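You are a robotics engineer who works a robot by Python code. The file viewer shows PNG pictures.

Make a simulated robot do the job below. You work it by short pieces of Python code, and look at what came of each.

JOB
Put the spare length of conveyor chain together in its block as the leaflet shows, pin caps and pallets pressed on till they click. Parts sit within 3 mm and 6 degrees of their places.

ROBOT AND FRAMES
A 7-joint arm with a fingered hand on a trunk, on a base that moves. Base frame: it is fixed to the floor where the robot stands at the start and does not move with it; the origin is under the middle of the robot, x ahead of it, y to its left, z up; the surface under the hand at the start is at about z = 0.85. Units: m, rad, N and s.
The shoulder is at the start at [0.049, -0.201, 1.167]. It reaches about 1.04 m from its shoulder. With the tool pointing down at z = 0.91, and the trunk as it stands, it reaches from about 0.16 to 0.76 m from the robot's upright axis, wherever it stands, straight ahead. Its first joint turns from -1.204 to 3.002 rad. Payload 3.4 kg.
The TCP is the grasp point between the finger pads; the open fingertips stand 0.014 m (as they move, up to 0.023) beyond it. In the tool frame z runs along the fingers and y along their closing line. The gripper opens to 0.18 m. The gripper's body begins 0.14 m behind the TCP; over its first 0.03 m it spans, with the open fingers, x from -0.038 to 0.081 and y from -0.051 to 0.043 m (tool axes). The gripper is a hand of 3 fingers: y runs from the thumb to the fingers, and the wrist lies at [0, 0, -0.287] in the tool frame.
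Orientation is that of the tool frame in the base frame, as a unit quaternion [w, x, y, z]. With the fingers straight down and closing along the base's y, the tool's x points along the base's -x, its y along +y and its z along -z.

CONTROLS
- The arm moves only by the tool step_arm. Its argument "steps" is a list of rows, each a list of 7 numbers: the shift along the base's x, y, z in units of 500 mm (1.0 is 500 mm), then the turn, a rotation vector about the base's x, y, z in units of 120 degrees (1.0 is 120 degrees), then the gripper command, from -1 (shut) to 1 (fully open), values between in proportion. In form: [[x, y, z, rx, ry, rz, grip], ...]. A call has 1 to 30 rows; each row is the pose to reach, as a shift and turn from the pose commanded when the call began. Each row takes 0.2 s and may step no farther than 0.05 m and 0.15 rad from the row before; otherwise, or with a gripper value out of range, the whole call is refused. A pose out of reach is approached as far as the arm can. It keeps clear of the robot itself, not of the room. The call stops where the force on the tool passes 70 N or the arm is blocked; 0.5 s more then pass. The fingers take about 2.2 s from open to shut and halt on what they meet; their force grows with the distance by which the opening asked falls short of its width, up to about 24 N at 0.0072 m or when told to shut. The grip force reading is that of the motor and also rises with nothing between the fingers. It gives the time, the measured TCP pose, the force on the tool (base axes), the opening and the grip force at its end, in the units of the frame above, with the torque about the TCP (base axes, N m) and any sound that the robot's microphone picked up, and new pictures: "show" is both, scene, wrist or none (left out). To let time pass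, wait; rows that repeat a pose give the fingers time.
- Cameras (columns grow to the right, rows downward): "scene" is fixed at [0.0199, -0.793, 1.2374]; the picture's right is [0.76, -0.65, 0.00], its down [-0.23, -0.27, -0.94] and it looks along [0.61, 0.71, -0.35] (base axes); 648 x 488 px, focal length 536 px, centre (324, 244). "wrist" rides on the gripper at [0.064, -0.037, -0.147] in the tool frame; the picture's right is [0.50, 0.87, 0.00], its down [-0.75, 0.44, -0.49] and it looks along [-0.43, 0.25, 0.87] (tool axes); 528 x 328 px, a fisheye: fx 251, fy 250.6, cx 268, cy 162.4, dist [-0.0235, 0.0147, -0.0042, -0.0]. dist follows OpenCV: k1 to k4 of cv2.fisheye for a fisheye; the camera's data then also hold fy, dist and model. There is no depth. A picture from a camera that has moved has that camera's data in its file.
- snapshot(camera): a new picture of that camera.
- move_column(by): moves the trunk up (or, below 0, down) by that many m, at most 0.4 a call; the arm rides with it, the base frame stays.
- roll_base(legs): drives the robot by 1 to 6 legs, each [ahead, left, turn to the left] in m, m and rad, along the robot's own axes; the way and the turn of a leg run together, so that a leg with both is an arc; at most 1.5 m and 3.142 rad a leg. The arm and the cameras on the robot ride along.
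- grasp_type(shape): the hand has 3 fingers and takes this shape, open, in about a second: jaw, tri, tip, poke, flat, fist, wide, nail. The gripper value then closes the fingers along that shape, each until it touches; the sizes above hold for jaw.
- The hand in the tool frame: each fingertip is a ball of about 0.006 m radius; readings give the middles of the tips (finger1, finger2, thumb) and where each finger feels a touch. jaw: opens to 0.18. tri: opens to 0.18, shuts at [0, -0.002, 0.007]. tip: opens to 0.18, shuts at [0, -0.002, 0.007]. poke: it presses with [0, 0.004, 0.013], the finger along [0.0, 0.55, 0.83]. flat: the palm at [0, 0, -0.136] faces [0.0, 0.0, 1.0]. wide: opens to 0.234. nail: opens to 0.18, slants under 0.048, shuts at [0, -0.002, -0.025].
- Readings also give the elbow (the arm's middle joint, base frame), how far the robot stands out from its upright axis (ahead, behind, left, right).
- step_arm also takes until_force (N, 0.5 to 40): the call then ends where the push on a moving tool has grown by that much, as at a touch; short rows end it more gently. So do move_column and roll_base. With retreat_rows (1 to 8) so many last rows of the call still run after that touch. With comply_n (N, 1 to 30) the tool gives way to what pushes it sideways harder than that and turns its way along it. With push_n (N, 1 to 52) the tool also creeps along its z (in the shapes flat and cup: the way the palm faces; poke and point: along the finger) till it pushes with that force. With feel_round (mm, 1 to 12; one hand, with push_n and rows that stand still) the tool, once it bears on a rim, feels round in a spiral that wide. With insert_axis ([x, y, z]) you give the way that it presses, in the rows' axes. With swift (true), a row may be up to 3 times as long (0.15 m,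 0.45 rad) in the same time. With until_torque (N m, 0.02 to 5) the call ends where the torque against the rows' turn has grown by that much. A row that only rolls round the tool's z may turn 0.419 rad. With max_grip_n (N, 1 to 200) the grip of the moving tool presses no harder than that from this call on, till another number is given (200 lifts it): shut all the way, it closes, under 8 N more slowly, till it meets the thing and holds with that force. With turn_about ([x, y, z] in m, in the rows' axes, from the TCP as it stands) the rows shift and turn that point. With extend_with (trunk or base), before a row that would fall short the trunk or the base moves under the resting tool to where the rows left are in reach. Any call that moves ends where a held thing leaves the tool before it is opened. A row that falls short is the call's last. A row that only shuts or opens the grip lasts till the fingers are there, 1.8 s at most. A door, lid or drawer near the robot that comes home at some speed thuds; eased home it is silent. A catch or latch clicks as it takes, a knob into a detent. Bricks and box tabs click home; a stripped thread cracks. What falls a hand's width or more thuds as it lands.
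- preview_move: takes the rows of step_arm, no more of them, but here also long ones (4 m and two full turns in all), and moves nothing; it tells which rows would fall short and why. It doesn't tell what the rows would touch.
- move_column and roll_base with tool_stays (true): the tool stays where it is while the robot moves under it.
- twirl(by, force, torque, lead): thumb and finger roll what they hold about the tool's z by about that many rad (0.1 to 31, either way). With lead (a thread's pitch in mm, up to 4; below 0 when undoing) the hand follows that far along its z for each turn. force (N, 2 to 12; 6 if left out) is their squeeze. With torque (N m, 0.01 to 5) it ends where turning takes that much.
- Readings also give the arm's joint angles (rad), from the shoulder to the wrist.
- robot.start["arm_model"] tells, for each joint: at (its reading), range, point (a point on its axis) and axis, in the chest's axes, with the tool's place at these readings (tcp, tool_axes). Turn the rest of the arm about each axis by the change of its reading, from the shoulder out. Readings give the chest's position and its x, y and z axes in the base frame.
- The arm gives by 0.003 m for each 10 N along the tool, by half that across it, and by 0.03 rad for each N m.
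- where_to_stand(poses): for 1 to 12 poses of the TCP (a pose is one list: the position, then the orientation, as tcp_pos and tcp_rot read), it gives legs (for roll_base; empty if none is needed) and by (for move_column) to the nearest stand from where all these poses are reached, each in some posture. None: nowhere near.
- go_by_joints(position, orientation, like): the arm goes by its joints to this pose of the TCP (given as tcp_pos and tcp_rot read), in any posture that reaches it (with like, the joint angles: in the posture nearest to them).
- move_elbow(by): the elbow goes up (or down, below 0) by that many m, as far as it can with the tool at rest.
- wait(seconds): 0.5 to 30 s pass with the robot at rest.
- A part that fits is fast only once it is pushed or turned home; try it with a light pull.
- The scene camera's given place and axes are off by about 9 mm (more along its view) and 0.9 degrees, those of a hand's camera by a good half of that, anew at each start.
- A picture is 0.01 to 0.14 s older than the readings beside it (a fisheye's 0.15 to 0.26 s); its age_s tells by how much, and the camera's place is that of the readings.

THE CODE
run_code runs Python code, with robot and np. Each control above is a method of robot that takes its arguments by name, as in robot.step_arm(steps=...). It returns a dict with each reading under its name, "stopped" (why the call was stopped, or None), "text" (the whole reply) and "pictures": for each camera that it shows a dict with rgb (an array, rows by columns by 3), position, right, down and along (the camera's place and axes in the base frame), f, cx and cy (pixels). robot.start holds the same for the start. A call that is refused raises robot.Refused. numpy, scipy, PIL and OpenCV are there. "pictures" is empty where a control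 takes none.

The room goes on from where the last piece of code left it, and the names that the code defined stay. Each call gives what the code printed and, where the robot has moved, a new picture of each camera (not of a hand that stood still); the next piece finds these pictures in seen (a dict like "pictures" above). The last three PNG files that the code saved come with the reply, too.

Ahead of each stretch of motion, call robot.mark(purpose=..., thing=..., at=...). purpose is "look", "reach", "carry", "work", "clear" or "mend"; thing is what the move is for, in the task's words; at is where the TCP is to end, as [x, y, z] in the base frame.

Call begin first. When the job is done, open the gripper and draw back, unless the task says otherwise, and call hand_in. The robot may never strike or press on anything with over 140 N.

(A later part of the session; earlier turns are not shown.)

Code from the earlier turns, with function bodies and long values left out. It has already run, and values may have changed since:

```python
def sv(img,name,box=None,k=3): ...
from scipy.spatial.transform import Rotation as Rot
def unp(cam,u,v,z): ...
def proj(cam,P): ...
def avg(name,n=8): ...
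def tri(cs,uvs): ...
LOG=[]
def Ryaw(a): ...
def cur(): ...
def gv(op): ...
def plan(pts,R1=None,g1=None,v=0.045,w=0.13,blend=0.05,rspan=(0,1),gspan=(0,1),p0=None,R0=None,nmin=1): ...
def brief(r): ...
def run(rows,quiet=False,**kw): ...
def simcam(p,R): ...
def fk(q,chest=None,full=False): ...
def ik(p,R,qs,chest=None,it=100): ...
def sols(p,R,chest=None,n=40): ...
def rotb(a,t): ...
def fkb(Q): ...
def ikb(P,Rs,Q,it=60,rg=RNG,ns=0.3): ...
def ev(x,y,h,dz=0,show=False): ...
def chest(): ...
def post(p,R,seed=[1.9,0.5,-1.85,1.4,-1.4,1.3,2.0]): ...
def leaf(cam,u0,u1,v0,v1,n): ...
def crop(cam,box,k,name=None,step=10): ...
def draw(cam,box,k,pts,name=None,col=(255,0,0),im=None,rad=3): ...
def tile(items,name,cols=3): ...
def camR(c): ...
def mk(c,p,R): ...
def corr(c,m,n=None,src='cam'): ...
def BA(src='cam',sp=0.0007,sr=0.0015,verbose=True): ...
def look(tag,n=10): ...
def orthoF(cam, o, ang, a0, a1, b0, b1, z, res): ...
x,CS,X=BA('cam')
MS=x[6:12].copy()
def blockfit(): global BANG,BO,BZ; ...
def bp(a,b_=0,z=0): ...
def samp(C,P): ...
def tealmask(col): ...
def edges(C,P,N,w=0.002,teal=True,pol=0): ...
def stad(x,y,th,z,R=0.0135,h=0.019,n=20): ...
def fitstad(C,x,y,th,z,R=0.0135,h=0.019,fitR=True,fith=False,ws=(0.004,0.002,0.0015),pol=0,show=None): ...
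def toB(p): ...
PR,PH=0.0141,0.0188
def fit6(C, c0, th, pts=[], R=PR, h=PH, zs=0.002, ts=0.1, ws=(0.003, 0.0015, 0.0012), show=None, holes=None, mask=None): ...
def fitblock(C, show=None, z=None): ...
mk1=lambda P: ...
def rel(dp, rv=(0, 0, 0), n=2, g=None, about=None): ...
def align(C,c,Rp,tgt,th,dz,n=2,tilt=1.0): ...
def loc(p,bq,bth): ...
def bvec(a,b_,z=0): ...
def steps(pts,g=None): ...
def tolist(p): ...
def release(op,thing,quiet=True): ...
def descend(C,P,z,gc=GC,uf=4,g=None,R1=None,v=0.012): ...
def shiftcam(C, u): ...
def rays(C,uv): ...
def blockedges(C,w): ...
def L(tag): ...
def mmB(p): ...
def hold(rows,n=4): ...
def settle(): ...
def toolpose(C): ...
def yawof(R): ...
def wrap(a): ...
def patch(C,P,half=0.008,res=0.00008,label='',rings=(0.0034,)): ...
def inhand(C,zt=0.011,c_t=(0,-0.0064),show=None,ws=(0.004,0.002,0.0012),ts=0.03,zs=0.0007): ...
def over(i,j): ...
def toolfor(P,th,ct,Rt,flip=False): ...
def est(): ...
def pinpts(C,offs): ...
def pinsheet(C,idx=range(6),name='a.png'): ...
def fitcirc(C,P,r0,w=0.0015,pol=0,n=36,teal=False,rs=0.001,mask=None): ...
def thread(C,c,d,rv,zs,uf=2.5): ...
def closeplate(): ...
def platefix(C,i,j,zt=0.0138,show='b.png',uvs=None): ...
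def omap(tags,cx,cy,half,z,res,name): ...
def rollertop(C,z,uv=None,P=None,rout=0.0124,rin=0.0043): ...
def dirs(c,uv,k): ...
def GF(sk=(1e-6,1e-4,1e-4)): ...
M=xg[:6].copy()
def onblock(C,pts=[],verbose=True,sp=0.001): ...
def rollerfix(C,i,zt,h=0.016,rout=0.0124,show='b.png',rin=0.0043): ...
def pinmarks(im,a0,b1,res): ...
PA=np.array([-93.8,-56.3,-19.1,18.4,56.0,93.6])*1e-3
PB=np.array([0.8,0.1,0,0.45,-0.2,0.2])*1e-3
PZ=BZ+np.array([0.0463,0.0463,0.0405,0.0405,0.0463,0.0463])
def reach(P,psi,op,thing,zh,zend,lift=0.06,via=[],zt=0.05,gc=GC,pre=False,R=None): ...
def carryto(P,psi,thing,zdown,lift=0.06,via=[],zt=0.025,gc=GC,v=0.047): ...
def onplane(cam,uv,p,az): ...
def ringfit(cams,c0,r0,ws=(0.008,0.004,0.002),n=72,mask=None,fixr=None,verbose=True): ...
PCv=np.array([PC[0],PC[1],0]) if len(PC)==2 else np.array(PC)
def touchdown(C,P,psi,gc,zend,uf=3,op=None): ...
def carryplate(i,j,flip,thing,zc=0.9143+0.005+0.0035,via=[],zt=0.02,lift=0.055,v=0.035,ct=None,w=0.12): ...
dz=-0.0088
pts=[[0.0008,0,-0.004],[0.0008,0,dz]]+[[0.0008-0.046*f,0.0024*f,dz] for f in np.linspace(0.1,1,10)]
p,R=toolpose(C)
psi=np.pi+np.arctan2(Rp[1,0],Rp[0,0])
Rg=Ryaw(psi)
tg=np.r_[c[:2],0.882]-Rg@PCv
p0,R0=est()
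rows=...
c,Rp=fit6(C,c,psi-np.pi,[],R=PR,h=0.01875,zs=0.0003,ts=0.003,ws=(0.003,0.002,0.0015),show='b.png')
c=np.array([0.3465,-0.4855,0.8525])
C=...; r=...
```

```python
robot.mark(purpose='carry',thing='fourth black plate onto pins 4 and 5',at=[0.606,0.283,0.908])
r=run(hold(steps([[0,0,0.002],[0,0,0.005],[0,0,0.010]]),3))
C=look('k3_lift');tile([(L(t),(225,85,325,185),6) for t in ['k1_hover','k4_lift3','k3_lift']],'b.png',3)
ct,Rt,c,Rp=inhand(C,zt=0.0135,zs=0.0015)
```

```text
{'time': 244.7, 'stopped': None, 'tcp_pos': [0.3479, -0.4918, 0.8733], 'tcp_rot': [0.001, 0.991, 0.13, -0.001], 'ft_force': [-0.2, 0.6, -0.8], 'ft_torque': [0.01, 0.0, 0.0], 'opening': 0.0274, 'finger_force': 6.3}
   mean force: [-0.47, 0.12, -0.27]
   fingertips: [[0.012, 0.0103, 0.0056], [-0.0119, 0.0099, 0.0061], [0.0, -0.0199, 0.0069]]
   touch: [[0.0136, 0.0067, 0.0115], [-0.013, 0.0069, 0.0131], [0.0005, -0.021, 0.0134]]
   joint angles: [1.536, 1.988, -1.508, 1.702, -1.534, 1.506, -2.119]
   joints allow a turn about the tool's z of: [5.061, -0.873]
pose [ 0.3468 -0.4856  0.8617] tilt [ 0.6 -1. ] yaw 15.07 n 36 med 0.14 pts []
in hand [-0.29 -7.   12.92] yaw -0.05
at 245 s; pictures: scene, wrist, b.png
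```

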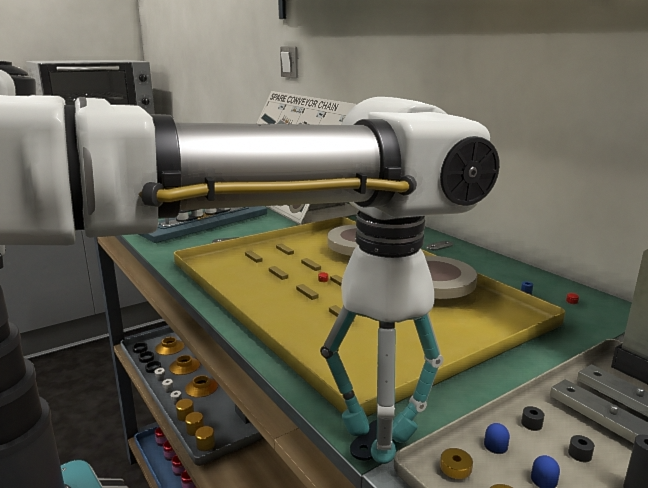

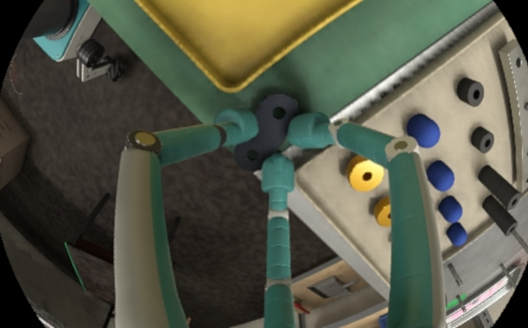

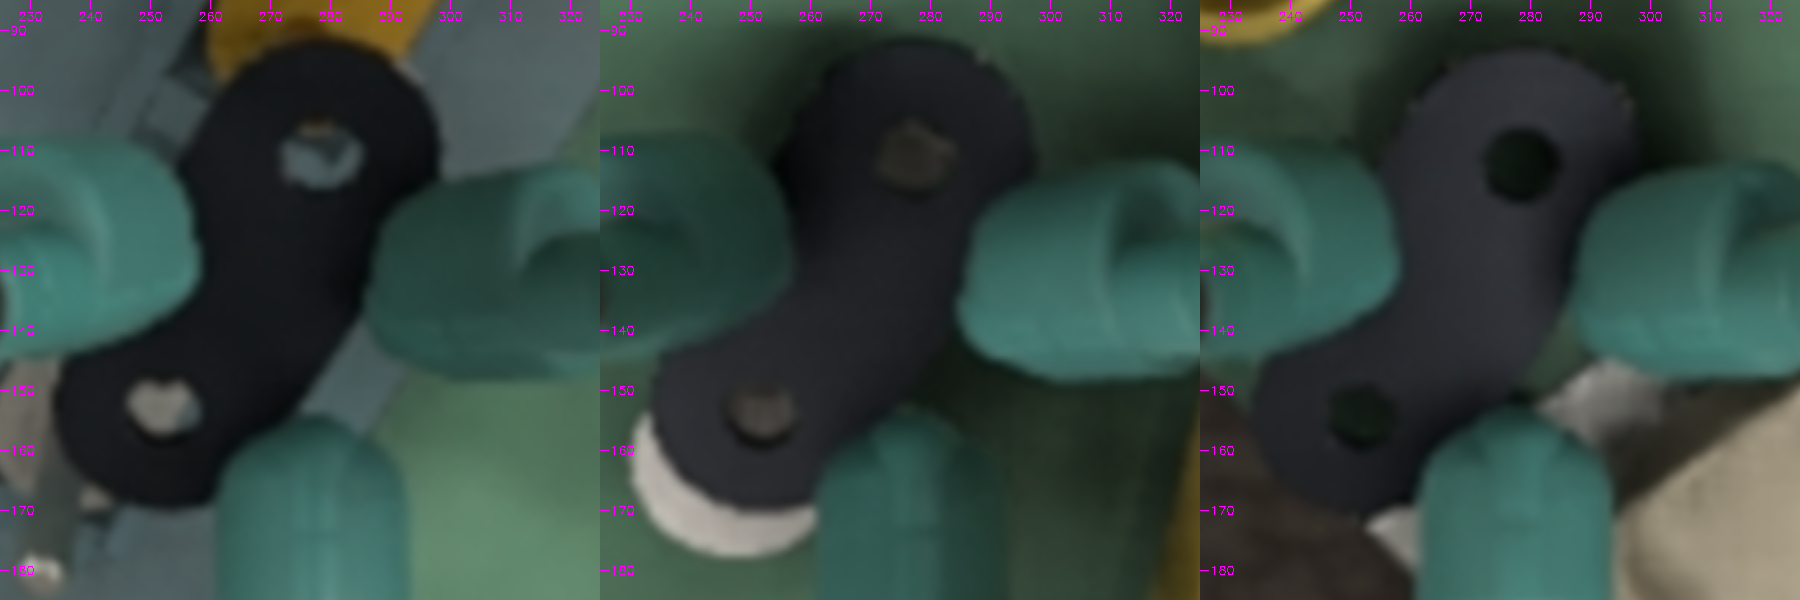

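```python
r=carryplate(3,4,False,'fourth black plate onto pins 4 and 5',ct=np.array([-0.0002,-0.007,0.0135]),lift=0.05,via=[np.array([0.44,-0.36,0.935])],v=0.04)
if isinstance(r,dict) and not r['stopped']:
    C0=look('k3_hover');C=onblock(C0);pinsheet(C);c,d,dth=platefix(C,3,4,zt=0.0135)
```

```text
24 every row is in reach
{'time': 250.4, 'stopped': None, 'tcp_pos': [0.605, 0.2828, 0.9365], 'tcp_rot': [-0.001, 1.0, 0.03, 0.0], 'ft_force': [-0.1, 0.5, -1.1], 'ft_torque': [0.0, 0.03, 0.03], 'opening': 0.0272, 'finger_force': 5.8}
   mean force: [0.24, -0.02, -0.99]
   fingertips: [[0.0111, 0.0099, 0.0053], [-0.0107, 0.0098, 0.0061], [0.0, -0.0199, 0.0069]]
   touch: [[0.0118, 0.0069, 0.0122], [-0.0125, 0.0065, 0.0135], [-0.0009, -0.0208, 0.0149]]
   joint angles: [1.655, 0.093, -1.41, 1.309, -1.623, 1.721, -0.421]
   joints allow a turn about the tool's z of: [3.491, -2.443]
cam shift mm [-0.74  1.01  1.52] deg [-0.04  0.    0.02] edges [(110, 0.09), (89, 0.14), (24, -0.06), (4, -0.75)] pts []
pose [0.6047 0.2907 0.924 ] tilt [-0.08  0.78] yaw 3.44 n 35 med 0.13 pts []
in hand [ 0.16 -7.2  14.11] yaw 0.01
hole [18.31  1.09] model [17.94  1.43] [ 0.0037 36.      0.1827]
hole [56.51  1.05] model [55.43  0.96] [ 0.0045 22.      0.1454]
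spacing 38.20 by holes [-0.2088 -0.9473] -0.94 by outline [ 0.4946 -1.0721] -0.27 z 0.9239851395468482
at 250 s; pictures: scene, wrist, a.png, b.png
```

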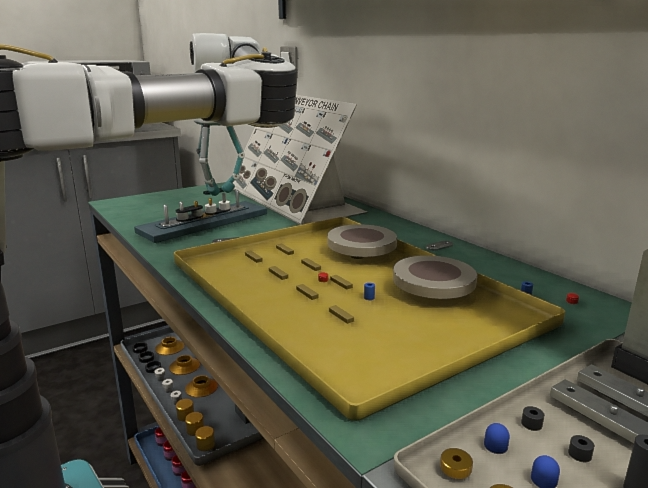

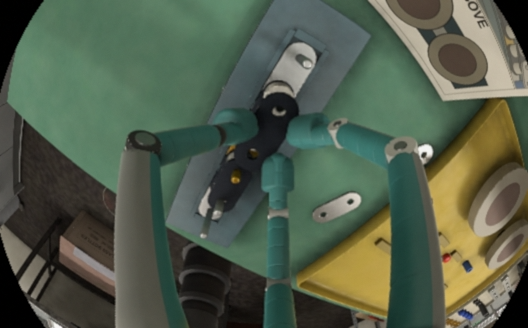

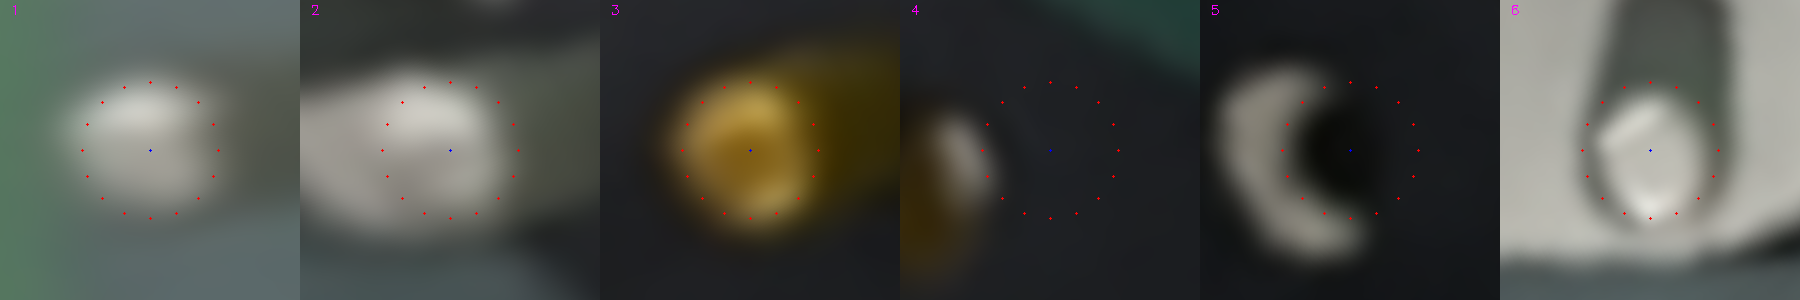

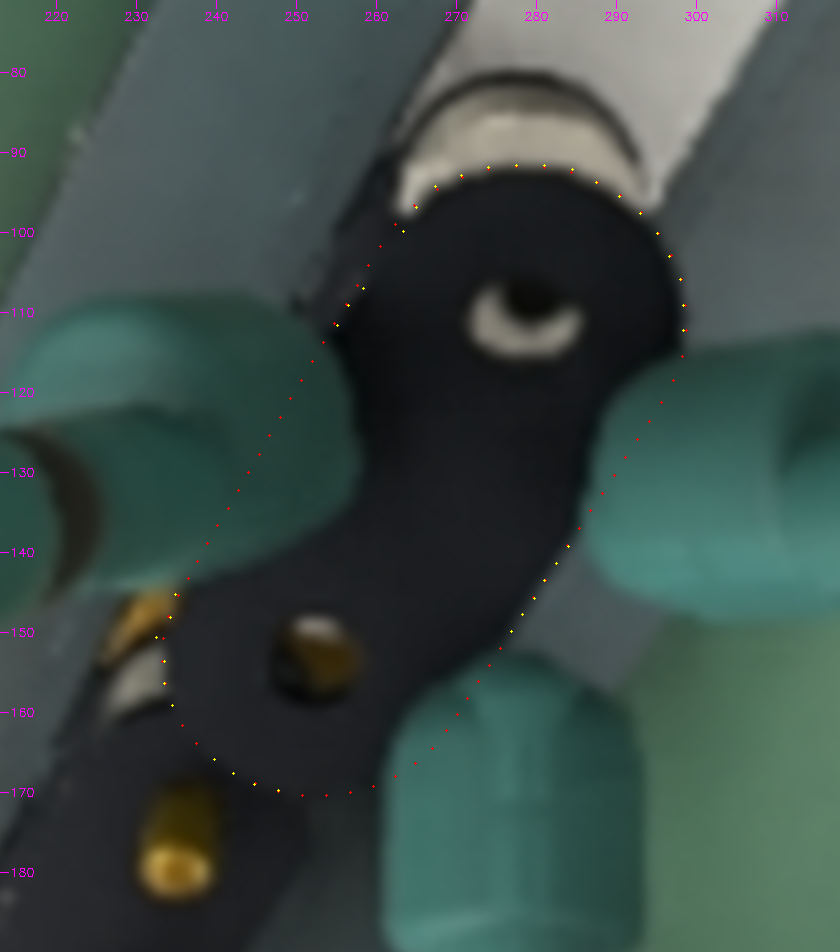

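```python
r=thread(C,c,bvec(0.0004,-0.0009),[0,0,np.radians(-0.4)],[1.5,4,6.5,9,12,15,19,23,26.5,28.5,30],uf=2.5)
C0=look('k3_down');sv(C0['rgb'],'a.png',box=(200,70,350,200),k=6)
```

```text
{'time': 253.5, 'stopped': "stopped in row 11: the force on the tool changed by as much as was asked; the commanded pose now lies on the row's line, as far along as the tool got", 'tcp_pos': [0.6048, 0.2817, 0.9073], 'tcp_rot': [-0.001, 1.0, 0.026, -0.001], 'ft_force': [-0.6, 0.5, 0.7], 'ft_torque': [0.01, -0.03, -0.01], 'opening': 0.0269, 'finger_force': 6.1}
   fingertips: [[0.0111, 0.0099, 0.0053], [-0.0107, 0.0098, 0.0061], [0.0, -0.0199, 0.0069]]
   touch: [[0.0119, 0.007, 0.0115], [-0.0118, 0.0073, 0.0128], [-0.0006, -0.0218, 0.0136]]
   joint angles: [1.618, 0.101, -1.435, 1.319, -1.648, 1.686, -0.414]
   joints allow a turn about the tool's z of: [3.491, -2.443]
   stopped in row 11: the force on the tool changed by as much as was asked; the commanded pose now lies on the row's line, as far along as the tool got
at 253 s; pictures: scene, wrist, a.png
```

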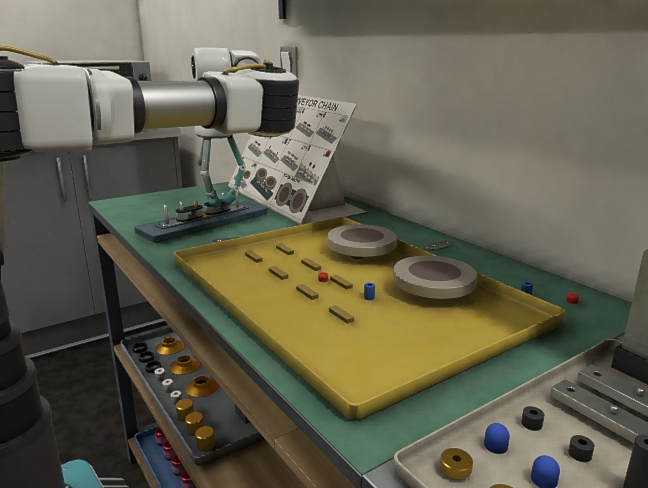

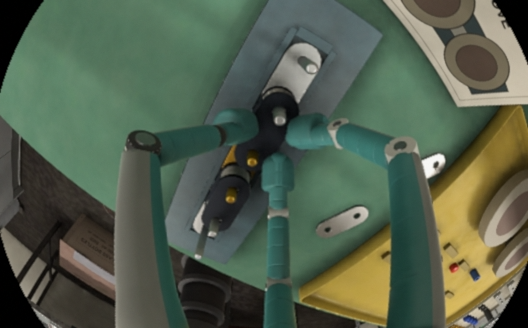

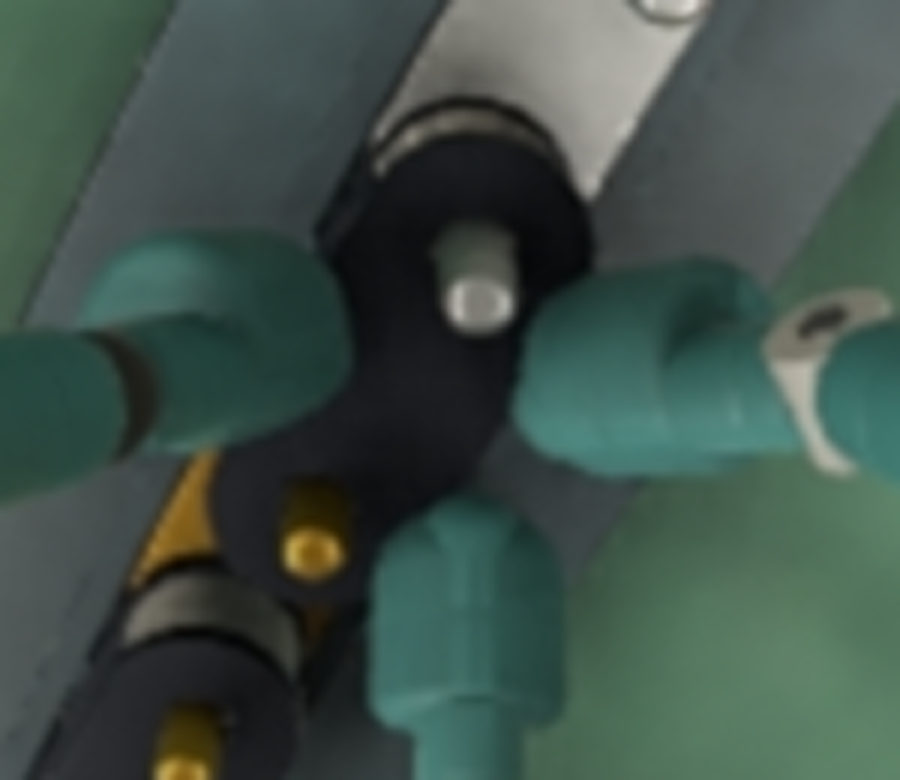

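```python
S=corr(avg('scene',10),MS)
guess=dict(S1=(0.585,-0.235,0.877),S2=(0.81,-0.39,0.873),C1=(0.575,-0.132,0.866),C2=(0.845,-0.452,0.861),g3=(0.88,-0.145,0.8525))
for nm,P in guess.items():
    P=np.array(P);out=[]
    for i,c_ in enumerate(LOG):
        cc=corr(c_,M);uv=proj(cc,P)
        if 0<uv[0]<528 and 0<uv[1]<328 and np.hypot(uv[0]-268,uv[1]-162)<275: out.append((round(float(np.linalg.norm(cc['position']-P)),3),c_['tag'],uv.round(0).tolist()))
    print(nm,proj(S,P).round(0),sorted(out)[:7])
```

```text
S1 [368. 283.] [(0.186, 'k2_touch', [89.0, 42.0]), (0.197, 'k2_lift', [101.0, 40.0]), (0.201, 'k2_pre', [100.0, 41.0]), (0.214, 'R2_grip', [167.0, 218.0]), (0.233, 'R2_pre', [173.0, 202.0]), (0.237, 'k1_pre', [256.0, 237.0]), (0.284, 'B_pre', [463.0, 109.0])]
S2 [529. 279.] [(0.38, 'k1_pre', [56.0, 227.0]), (0.528, 'G_pre', [400.0, 303.0]), (0.593, 'rolled', [121.0, 185.0]), (0.632, 'start', [170.0, 232.0]), (0.77, 'B_down', [527.0, 231.0]), (0.77, 'B_down2', [524.0, 234.0]), (0.77, 'B_rel', [525.0, 235.0])]
C1 [322. 272.] [(0.235, 'B_pre', [394.0, 41.0]), (0.264, 'G_pre', [413.0, 141.0]), (0.27, 'k2_touch', [22.0, 74.0]), (0.278, 'k2_lift', [31.0, 70.0]), (0.282, 'k2_pre', [32.0, 71.0]), (0.302, 'R2_grip', [129.0, 256.0]), (0.307, 'k1_pre', [320.0, 270.0])]
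C2 [574. 292.] [(0.425, 'k1_pre', [27.0, 202.0]), (0.593, 'G_pre', [388.0, 314.0]), (0.643, 'rolled', [100.0, 181.0]), (0.669, 'start', [146.0, 226.0])]
g3 [438. 242.] [(0.298, 'k4_grip', [49.0, 162.0]), (0.314, 'k4_pre', [62.0, 152.0]), (0.452, 'k4_dropped', [25.0, 130.0]), (0.455, 'k4_dropped2', [27.0, 128.0]), (0.501, 'k1_pre', [168.0, 315.0]), (0.523, 'G_pre', [500.0, 212.0]), (0.597, 'leaflet', [63.0, 57.0])]
at 253 s; pictures: none, as the robot has not moved
```

```python
def around(cam,P,h=14,k=12):
    u,v=proj(cam,np.array(P));u=int(round(u));v=int(round(v));return (cam,(u-h,v-h,u+h,v+h),k)
tile([around(S,guess['S1'],16),around(L('R2_pre'),guess['S1'],16),around(L('k2_pre'),guess['S1'],16),around(L('k1_pre'),guess['S1'],16),
      around(S,guess['C1'],16),around(L('B_pre'),guess['C1'],16),around(L('k2_pre'),guess['C1'],16),around(L('k4_pre2'),guess['C1'],16)],'a.png',4)
tile([around(S,(0.81,-0.39,0.865),16),around(L('k1_pre'),guess['S2'],16),around(L('rolled'),guess['S2'],16),around(L('start'),guess['S2'],16),
      around(S,guess['C2'],16),around(L('k1_pre'),guess['C2'],16),around(L('rolled'),guess['C2'],16),around(L('start'),guess['C2'],16)],'b.png',4)
omap(['k4_pre','k4_grip'],0.86,-0.13,0.09,0.8525,0.0003,'c.png')
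```

```text
at 253 s; pictures: a.png, b.png, c.png
```

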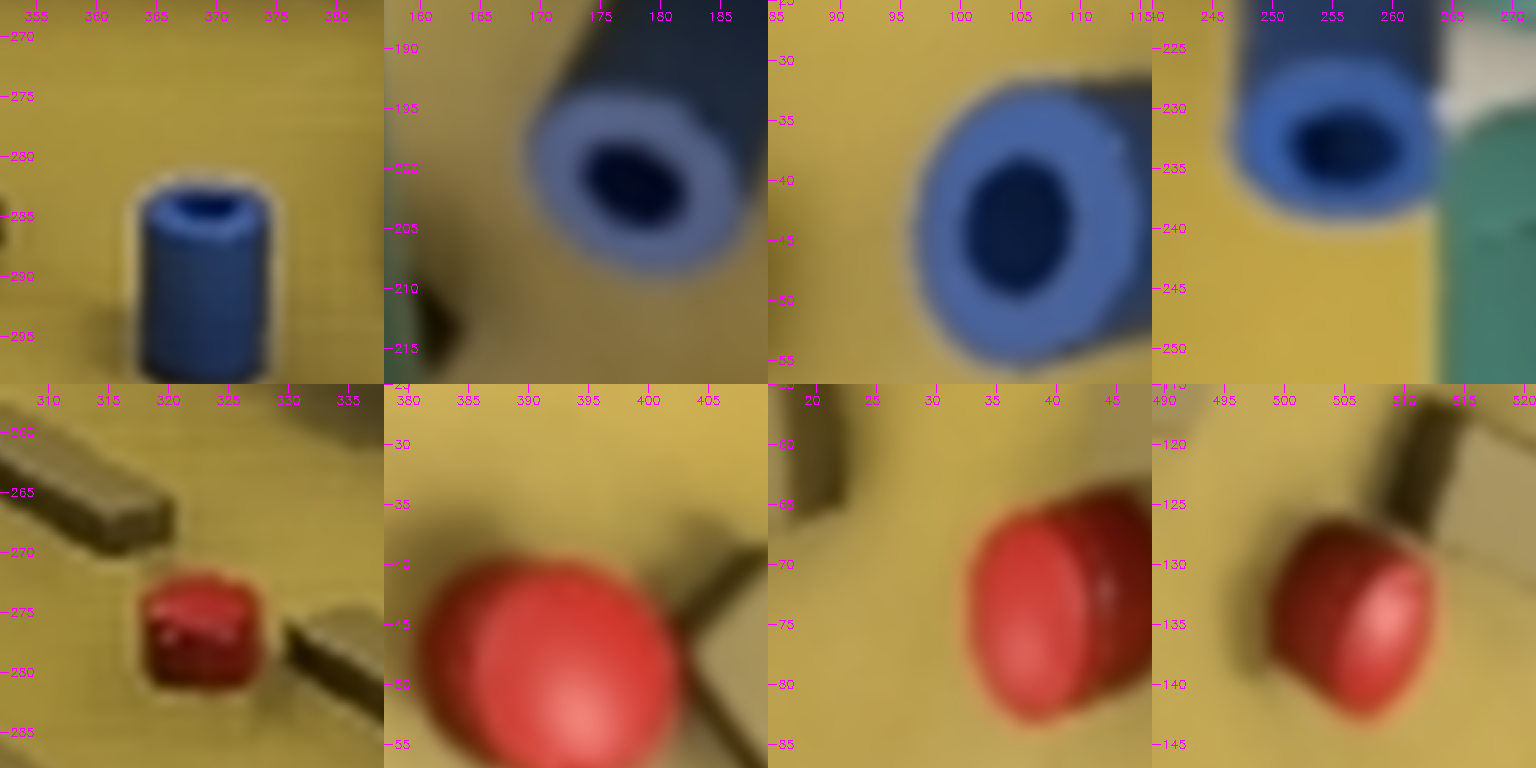

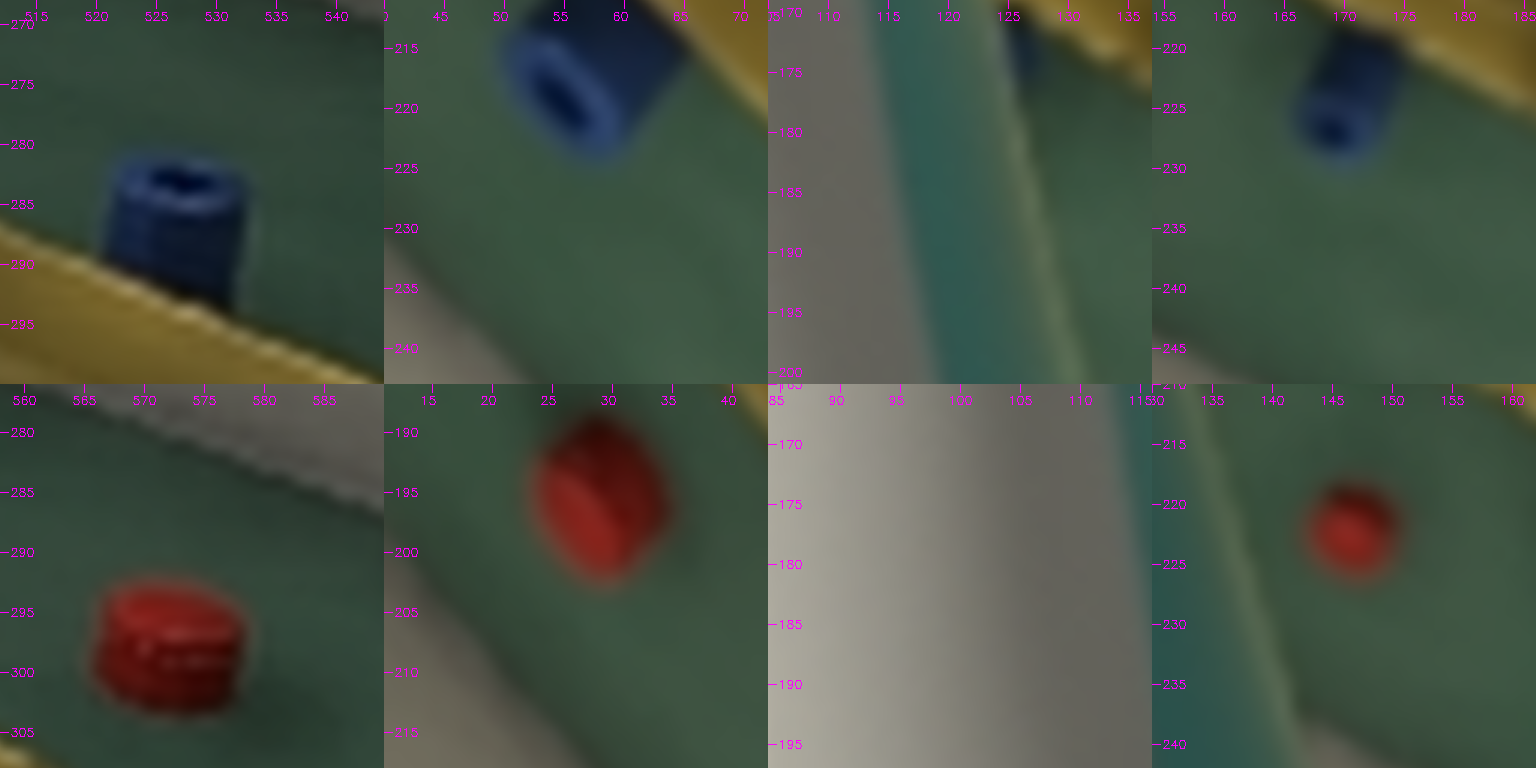

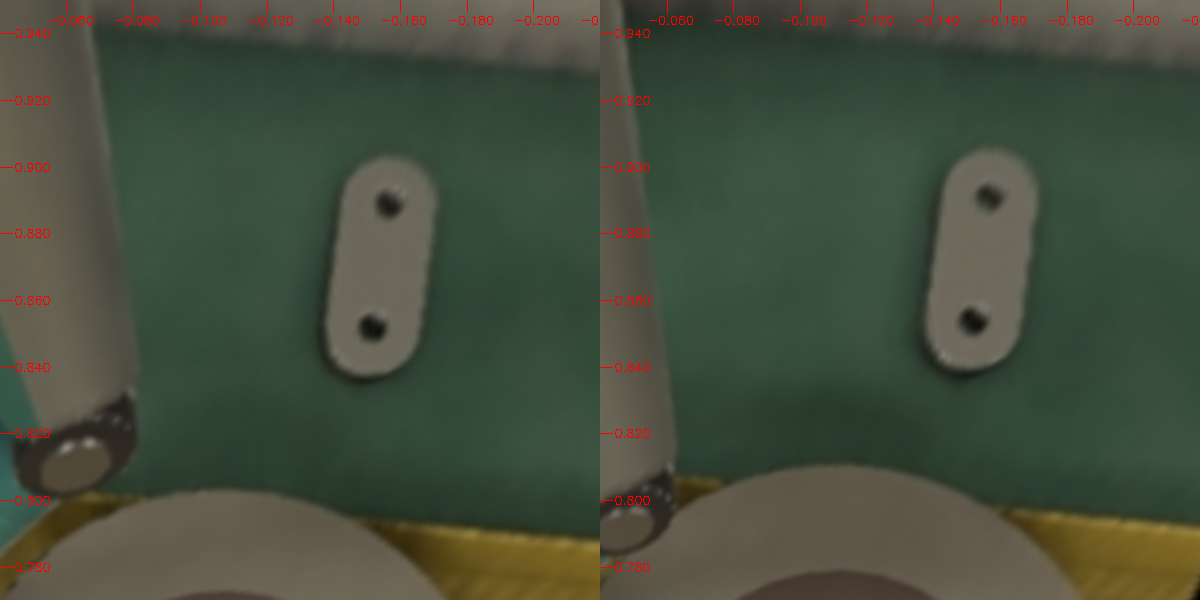

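```python
X['S1'],e=tri([S,L('R2_pre'),L('k2_pre'),L('k1_pre')],[(369.2,284.2),(177.8,201.5),(104.8,43.8),(256,233.2)]);print('S1',X['S1'],e)
X['C1'],e=tri([S,L('B_pre'),L('k2_pre'),L('k4_pre2')],[(322.8,274.8),(394,49),(37.8,74.3),(508.2,136)]);print('C1',X['C1'],e)
X['S2'],e=tri([S,L('k1_pre'),L('start')],[(527.2,283.3),(54.8,219),(169,226.8)]);print('S2',X['S2'],e)
X['C2'],e=tri([S,L('k1_pre'),L('start')],[(572.3,295.2),(27,198.3),(146.5,222.7)]);print('C2',X['C2'],e)
for nm,z,obs in (('S2',0.8725,[(S,(527.2,283.3)),(L('k1_pre'),(54.8,219)),(L('start'),(169,226.8))]),('C2',0.860,[(S,(572.3,295.2)),(L('k1_pre'),(27,198.3)),(L('start'),(146.5,222.7))])):
    print(nm,[unp(c_,*uv,z).round(4) for c_,uv in obs])
X['g3']=np.array([0.8715,-0.1545,0.8525])
def q_(psi): 
    q=Rot.from_matrix(Ryaw(np.radians(psi))).as_quat();return [float(q[3]),*map(float,q[:3])]
def pose(P,z,psi): return [float(P[0]),float(P[1]),z]+q_(psi)
blk=[pose(bp(PA[0]),0.90,64),pose(bp(PA[5]),0.96,64)]
for nm,ps in dict(S2=[pose(X['S2'],0.872,0),pose(X['S2'],0.93,0)],g3=[pose(X['g3'],0.864,-7),pose(X['g3'],0.93,-7)],C2=[pose(X['C2'],0.864,0),pose(X['C2'],0.93,0)]).items():
    print(nm,robot.where_to_stand(poses=ps+blk)['text'])
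print(robot.where_to_stand(poses=blk+[pose(X['S2'],0.872,0),pose(X['g3'],0.864,-7),pose(X['C2'],0.864,0),pose(X['C2'],0.93,0)])['text'])
```

```text
S1 [ 0.5824 -0.2396  0.8776] [array([-0.5,  0. ]), array([ 0.4, -0.2]), array([-0.3, -0.1]), array([-0.9,  0.2])]
C1 [ 0.5699 -0.1393  0.8651] [array([ 0.1, -0.7]), array([1.3, 1.7]), array([-0.2,  0.1]), array([-1.6, -0.8])]
S2 [ 0.7933 -0.3962  0.8726] [array([-0.1,  0.1]), array([-0.,  0.]), array([-0.,  0.])]
C2 [ 0.8331 -0.4539  0.8603] [array([-0.5, -0. ]), array([ 0.2, -0.9]), array([-0.3,  0.5])]
S2 [array([ 0.794 , -0.396 ,  0.8725]), array([ 0.7936, -0.3962,  0.8725]), array([ 0.7933, -0.3962,  0.8725])]
C2 [array([ 0.8344, -0.4542,  0.86  ]), array([ 0.8365, -0.4541,  0.86  ]), array([ 0.8312, -0.4537,  0.86  ])]
S2 legs: [[0.0, -0.3, 0.0], [0.0, 0.0, 1.571]]
by: 0.0
g3 legs: [[0.0, 0.0, 1.047]]
by: 0.0
C2 legs: [[0.0, -0.375, 0.0], [0.0, 0.0, 1.571]]
by: 0.0
legs: [[0.0, -0.375, 0.0], [0.0, 0.0, 1.571]]
by: 0.0
at 253 s; pictures: scene, wrist
```

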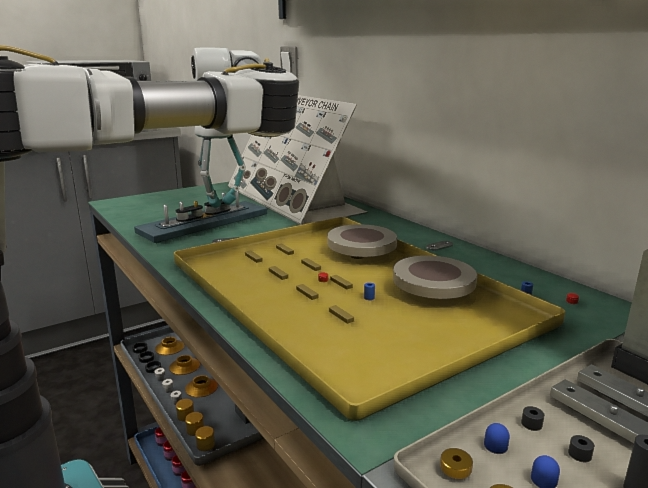

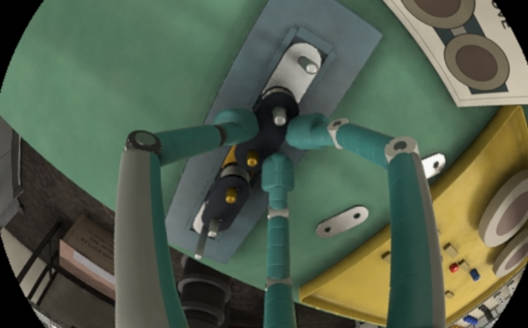

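```python
print(robot.start['arm_model'])
for nm,z,psi in (('S2',0.875,124),('g3',0.864,-7),('g3',0.864,173),('C2',0.864,124),('C2',0.864,30)):
    print(nm,psi,robot.where_to_stand(poses=[pose(X[nm],z,psi)])['text'].replace('\n',' '))
    p0,R0=cur();tg=np.r_[X[nm][:2],z];rv=Rot.from_matrix(Ryaw(np.radians(psi))@R0.T).as_rotvec()
    rows=steps([[0,0,0.07],np.r_[tg-p0+[0,0,0.08],rv],np.r_[tg-p0,rv]])
    print('   ',robot.preview_move(steps=rows)['text'].split('\n')[0])
```

```text
{'at': [0.15341, 2.17503, 0.18815, 1.89194, -0.92607, 1.59157, 1.94098], 'range': [[-1.15192, 2.96706], [-0.40143, 2.56563], [-2.56563, 2.56563], [0.03491, 2.51327], [-2.86234, 2.86234], [-2.00713, 2.00713], [-3.00197, 3.00197]], 'point': [[0.0175, -0.1198, 0.0011], [0.0175, -0.1947, 0.0015], [0.0073, -0.2893, 0.0668], [0.0139, -0.5067, 0.2289], [0.1261, -0.4896, 0.2617], [0.3261, -0.3406, 0.2851], [0.3315, -0.3412, 0.2304]], 'axis': [[-0.0005, -1.0, 0.0053], [-0.988, -0.0003, -0.1547], [-0.0883, -0.8199, 0.5657], [-0.3096, 0.5624, 0.7667], [0.9263, 0.3606, 0.1094], [-0.3578, 0.9327, -0.0448], [0.0989, -0.0098, -0.995]], 'slides': [False, False, False, False, False, False, False], 'tcp': [0.3545, -0.3435, -0.0007], 'tool_axes': [[-0.9951, 0.0013, -0.0989], [0.0023, 1.0, -0.0097], [0.0989, -0.0098, -0.995]]}
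S2 124 legs: [[0.0, -0.3, 0.0]] by: -0.2
    would fall short: row 2, 3 (row 2: joint 4 at its end (1 is at the shoulder); short by 0.016 m and 0.017 rad; another posture of the arm reaches the last pose; with extend_with the robot looks for a place from which the rows are in reach)
g3 -7 legs: [[0.0, 0.0, 1.047]] by: 0.0
    would fall short: row 2, 3 (row 2: joint 7 at its end (1 is at the shoulder); short by 0.186 m and 1.1 rad; another posture of the arm reaches the last pose; with extend_with the robot looks for a place from which the rows are in reach)
g3 173 legs: [[0.0, 0.0, 1.047]] by: 0.0
    would fall short: row 2, 3 (row 2: joint 4 at its end (1 is at the shoulder); short by 0.023 m and 0.0 rad; another posture of the arm reaches the last pose; with extend_with the robot looks for a place from which the rows are in reach)
C2 124 legs: [[0.0, -0.3, 0.0]] by: -0.2
    would fall short: row 2, 3 (row 2: joint 4 at its end (1 is at the shoulder); short by 0.106 m and 0.14 rad; the last pose is in reach with the trunk moved by -0.25 m; with extend_with the robot looks for a place from which the rows are in reach)
C2 30 legs: [[0.0, -0.3, 0.0]] by: -0.2
    would fall short: row 2, 3 (row 2: joint 4 at its end (1 is at the shoulder); short by 0.107 m and 0.367 rad; the last pose is in reach with the trunk moved by -0.25 m; with extend_with the robot looks for a place from which the rows are in reach)
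at 253 s; pictures: scene, wrist
```

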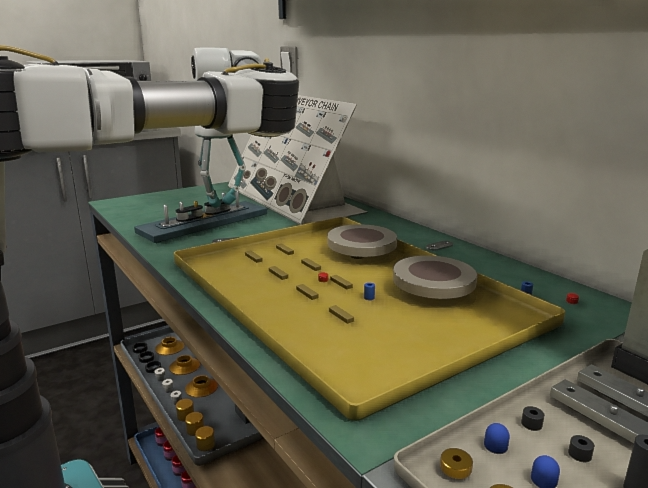

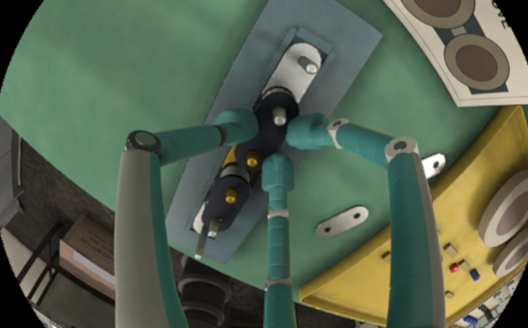

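```python
r=release(0.043,'fourth black plate')
r=reach(X['S1'],np.radians(130),0.028,'first blue spacer',0.902,0.878,lift=0.055,zt=0.045)
if isinstance(r,dict):
    C=look('S1_pre');Pr=rollertop(C,0.8776,P=X['S1'],rout=0.008);sv(C['rgb'],'a.png',k=2.5)
    crop(C,(235,95,315,175),10,'b.png')
```

```text
15 every row is in reach
{'time': 258.5, 'stopped': None, 'tcp_pos': [0.5826, -0.2405, 0.9042], 'tcp_rot': [0.003, 0.907, -0.421, -0.001], 'ft_force': [-0.4, -0.2, -0.2], 'ft_torque': [0.02, 0.04, -0.05], 'opening': 0.0293, 'finger_force': 0.1}
   mean force: [0.04, 0.15, -0.35]
   fingertips: [[0.0178, 0.0101, 0.0074], [-0.0173, 0.01, 0.0071], [0.0003, -0.0199, 0.0077]]
   joint angles: [1.522, 1.251, -1.335, 1.682, -1.613, 1.684, -0.283]
   joints allow a turn about the tool's z of: [3.316, -2.618]
hole [ 0.5819 -0.2399  0.8776] [ 0.0042 36.      0.093 ] rim [ 0.5812 -0.2397  0.8776] [0.008 1.    0.   ]
at 259 s; pictures: scene, wrist, a.png, b.png
```

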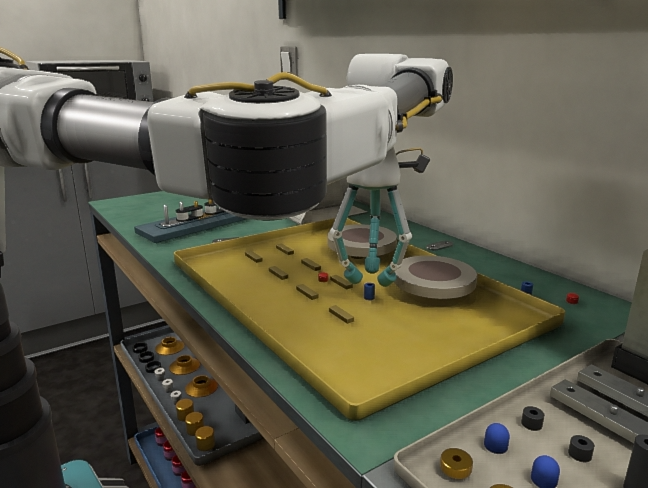

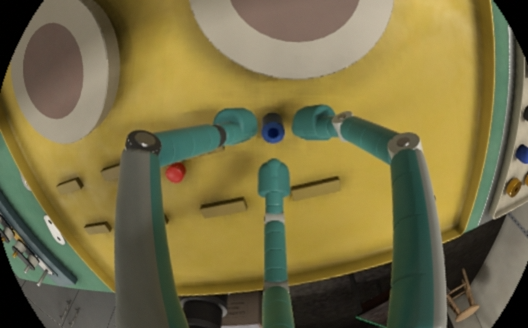

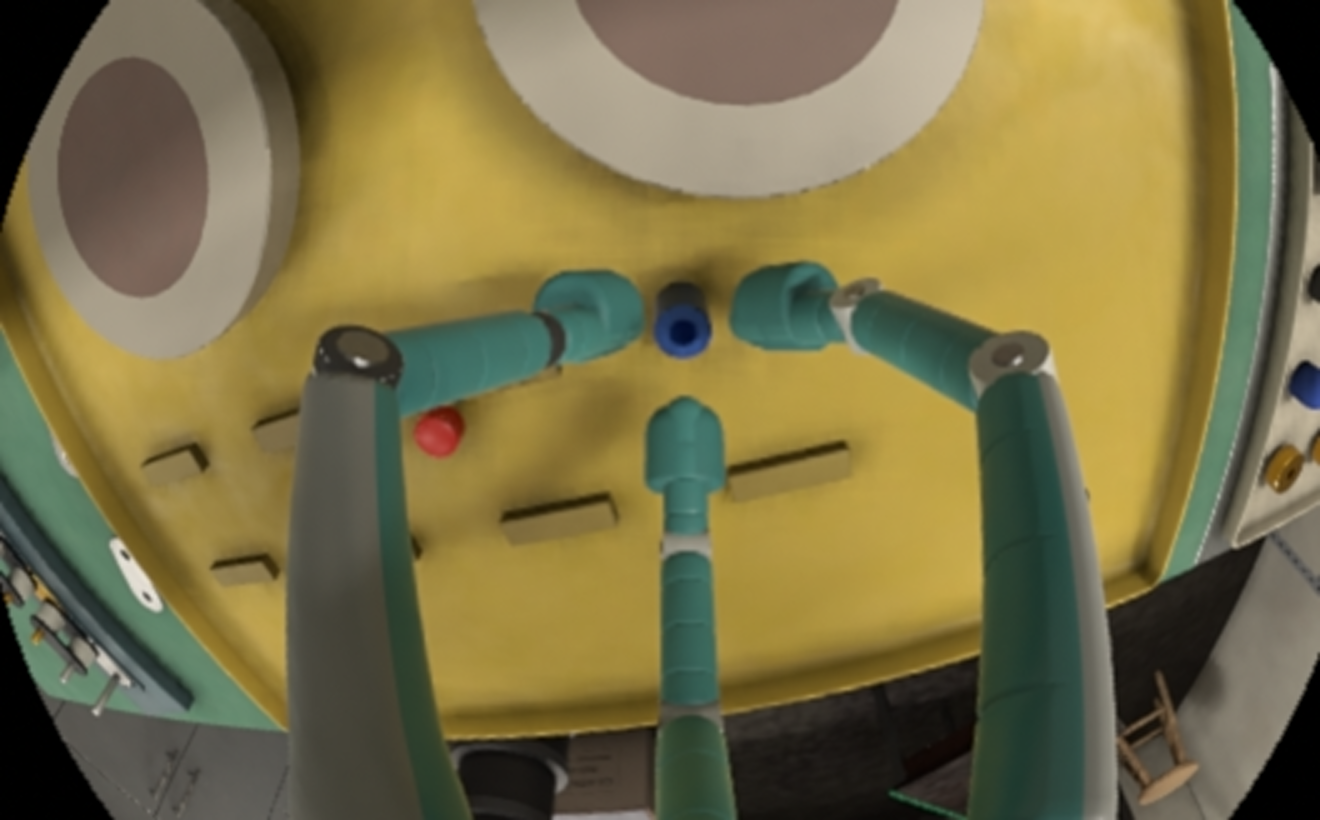

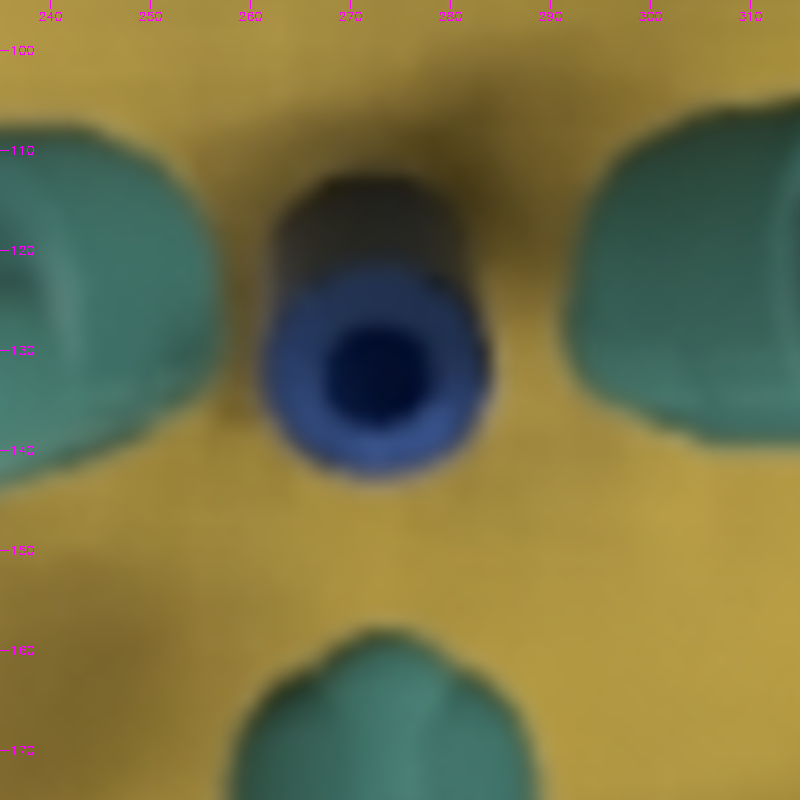

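```python
robot.mark(purpose='reach',thing='first blue spacer',at=[0.582,-0.240,0.877])
r=descend(C,Pr,0.877,gc=np.array([0.0002,0.0002,0]),uf=3);brief(r)
if not r['stopped']:
    r=run([[0,0,0,0,0,0,-1]],max_grip_n=8)
    C=look('S1_grip');p,R=toolpose(C);print(p)
    P=rollertop(C,0.8776,P=Pr,rout=0.009);print('in hand',(R.T@(P-p)*1e3).round(1))
    sv(C['rgb'],'a.png',box=(200,70,350,200),k=6)
```

```text
lateral mm [-0.62  0.77  0.  ]
{'time': 260.3, 'stopped': None, 'tcp_pos': [0.5792, -0.2387, 0.8759], 'tcp_rot': [0.003, 0.907, -0.421, 0.001], 'ft_force': [0.1, 0.2, 0.0], 'ft_torque': [0.02, 0.01, -0.02], 'opening': 0.0293, 'finger_force': 0.0}
   fingertips: [[0.0178, 0.0101, 0.0074], [-0.0173, 0.01, 0.0071], [0.0003, -0.0199, 0.0077]]
   joint angles: [1.475, 1.258, -1.349, 1.693, -1.634, 1.627, -0.278]
   joints allow a turn about the tool's z of: [3.142, -2.618]
{'time': 261.5, 'stopped': None, 'tcp_pos': [0.5796, -0.239, 0.8756], 'tcp_rot': [0.003, 0.907, -0.421, 0.0], 'ft_force': [0.1, 0.2, -0.2], 'ft_torque': [-0.04, -0.01, 0.0], 'opening': 0.0137, 'finger_force': 8.2}
   mean force: [0.16, -0.17, 0.18]
   fingertips: [[0.0107, 0.0059, 0.0076], [-0.0117, 0.006, 0.0074], [0.0006, -0.0115, 0.0062]]
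   touch: [[0.0074, 0.0046, 0.007], [-0.0082, 0.0052, 0.0071], [0.0006, -0.008, 0.0063]]
   joint angles: [1.475, 1.258, -1.349, 1.691, -1.634, 1.627, -0.279]
   joints allow a turn about the tool's z of: [3.142, -2.618]
[ 0.5808 -0.2407  0.8765]
hole [ 0.5817 -0.2396  0.8776] [ 0.0064 31.      0.4285] rim [ 0.5799 -0.2413  0.8776] [0.0091 5.     0.0568]
in hand [-0.3 -1.4 -1.1]
at 262 s; pictures: scene, wrist, a.png
```

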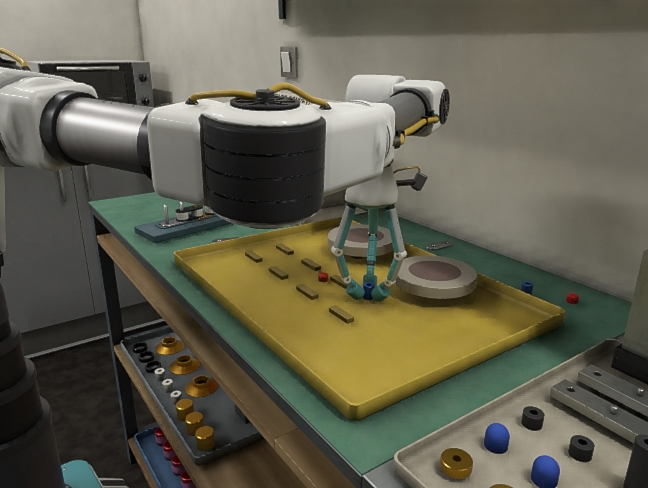

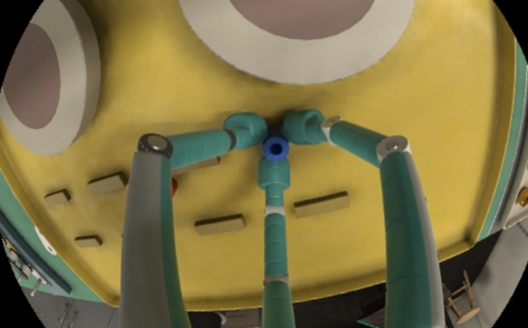

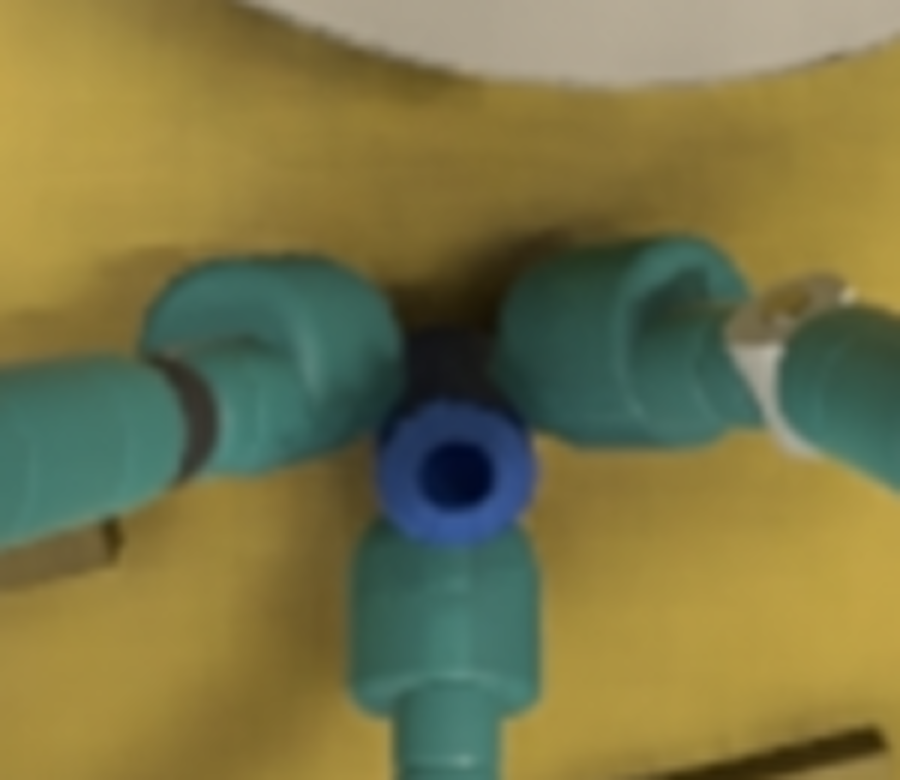

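```python
r=carryto(bp(PA[0],PB[0],PZ[0]+0.005+0.0222),np.radians(150),'first blue spacer onto pin 1',0.893,lift=0.06,gc=np.array([0,0.0004,0]))
C0=look('S1_hover');C=onblock(C0);pinsheet(C);top,o2,ob=rollerfix(C,0,-0.0013,h=0.0235,rout=0.009)
```

```text
15 every row is in reach
{'time': 265.9, 'stopped': None, 'tcp_pos': [0.475, 0.2815, 0.9411], 'tcp_rot': [-0.004, 0.965, -0.261, -0.002], 'ft_force': [-0.5, -0.1, 0.8], 'ft_torque': [0.02, 0.01, -0.04], 'opening': 0.0124, 'finger_force': 8.1}
   mean force: [0.08, 0.08, -0.04]
   fingertips: [[0.011, 0.0069, 0.0067], [-0.0104, 0.0066, 0.0068], [0.0006, -0.0115, 0.0062]]
   touch: [[0.0057, 0.0046, 0.0074], [-0.0069, 0.0049, 0.0073], [0.0014, -0.0091, 0.0068]]
   joint angles: [1.705, 0.133, -1.461, 1.709, -1.517, 1.672, 0.536]
   joints allow a turn about the tool's z of: [2.443, -3.491]
cam shift mm [0.02 0.67 1.26] deg [0.02 0.   0.  ] edges [(62, -0.05), (56, -0.01), (0, 0), (24, -0.05)] pts []
hole [-93.63   0.31] [ 0.0042 36.      0.051 ] rim [-93.53   0.48] [ 0.009  24.      0.0993] bottom [-94.45   0.24] (3, np.float64(0.0229472323001155)) pin -93.8 0.8 top z 0.9438129451666565 gap 0.0061930606013110845 in hand [ 0.   1.8 -1.3]
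at 266 s; pictures: scene, wrist, a.png, b.png
```

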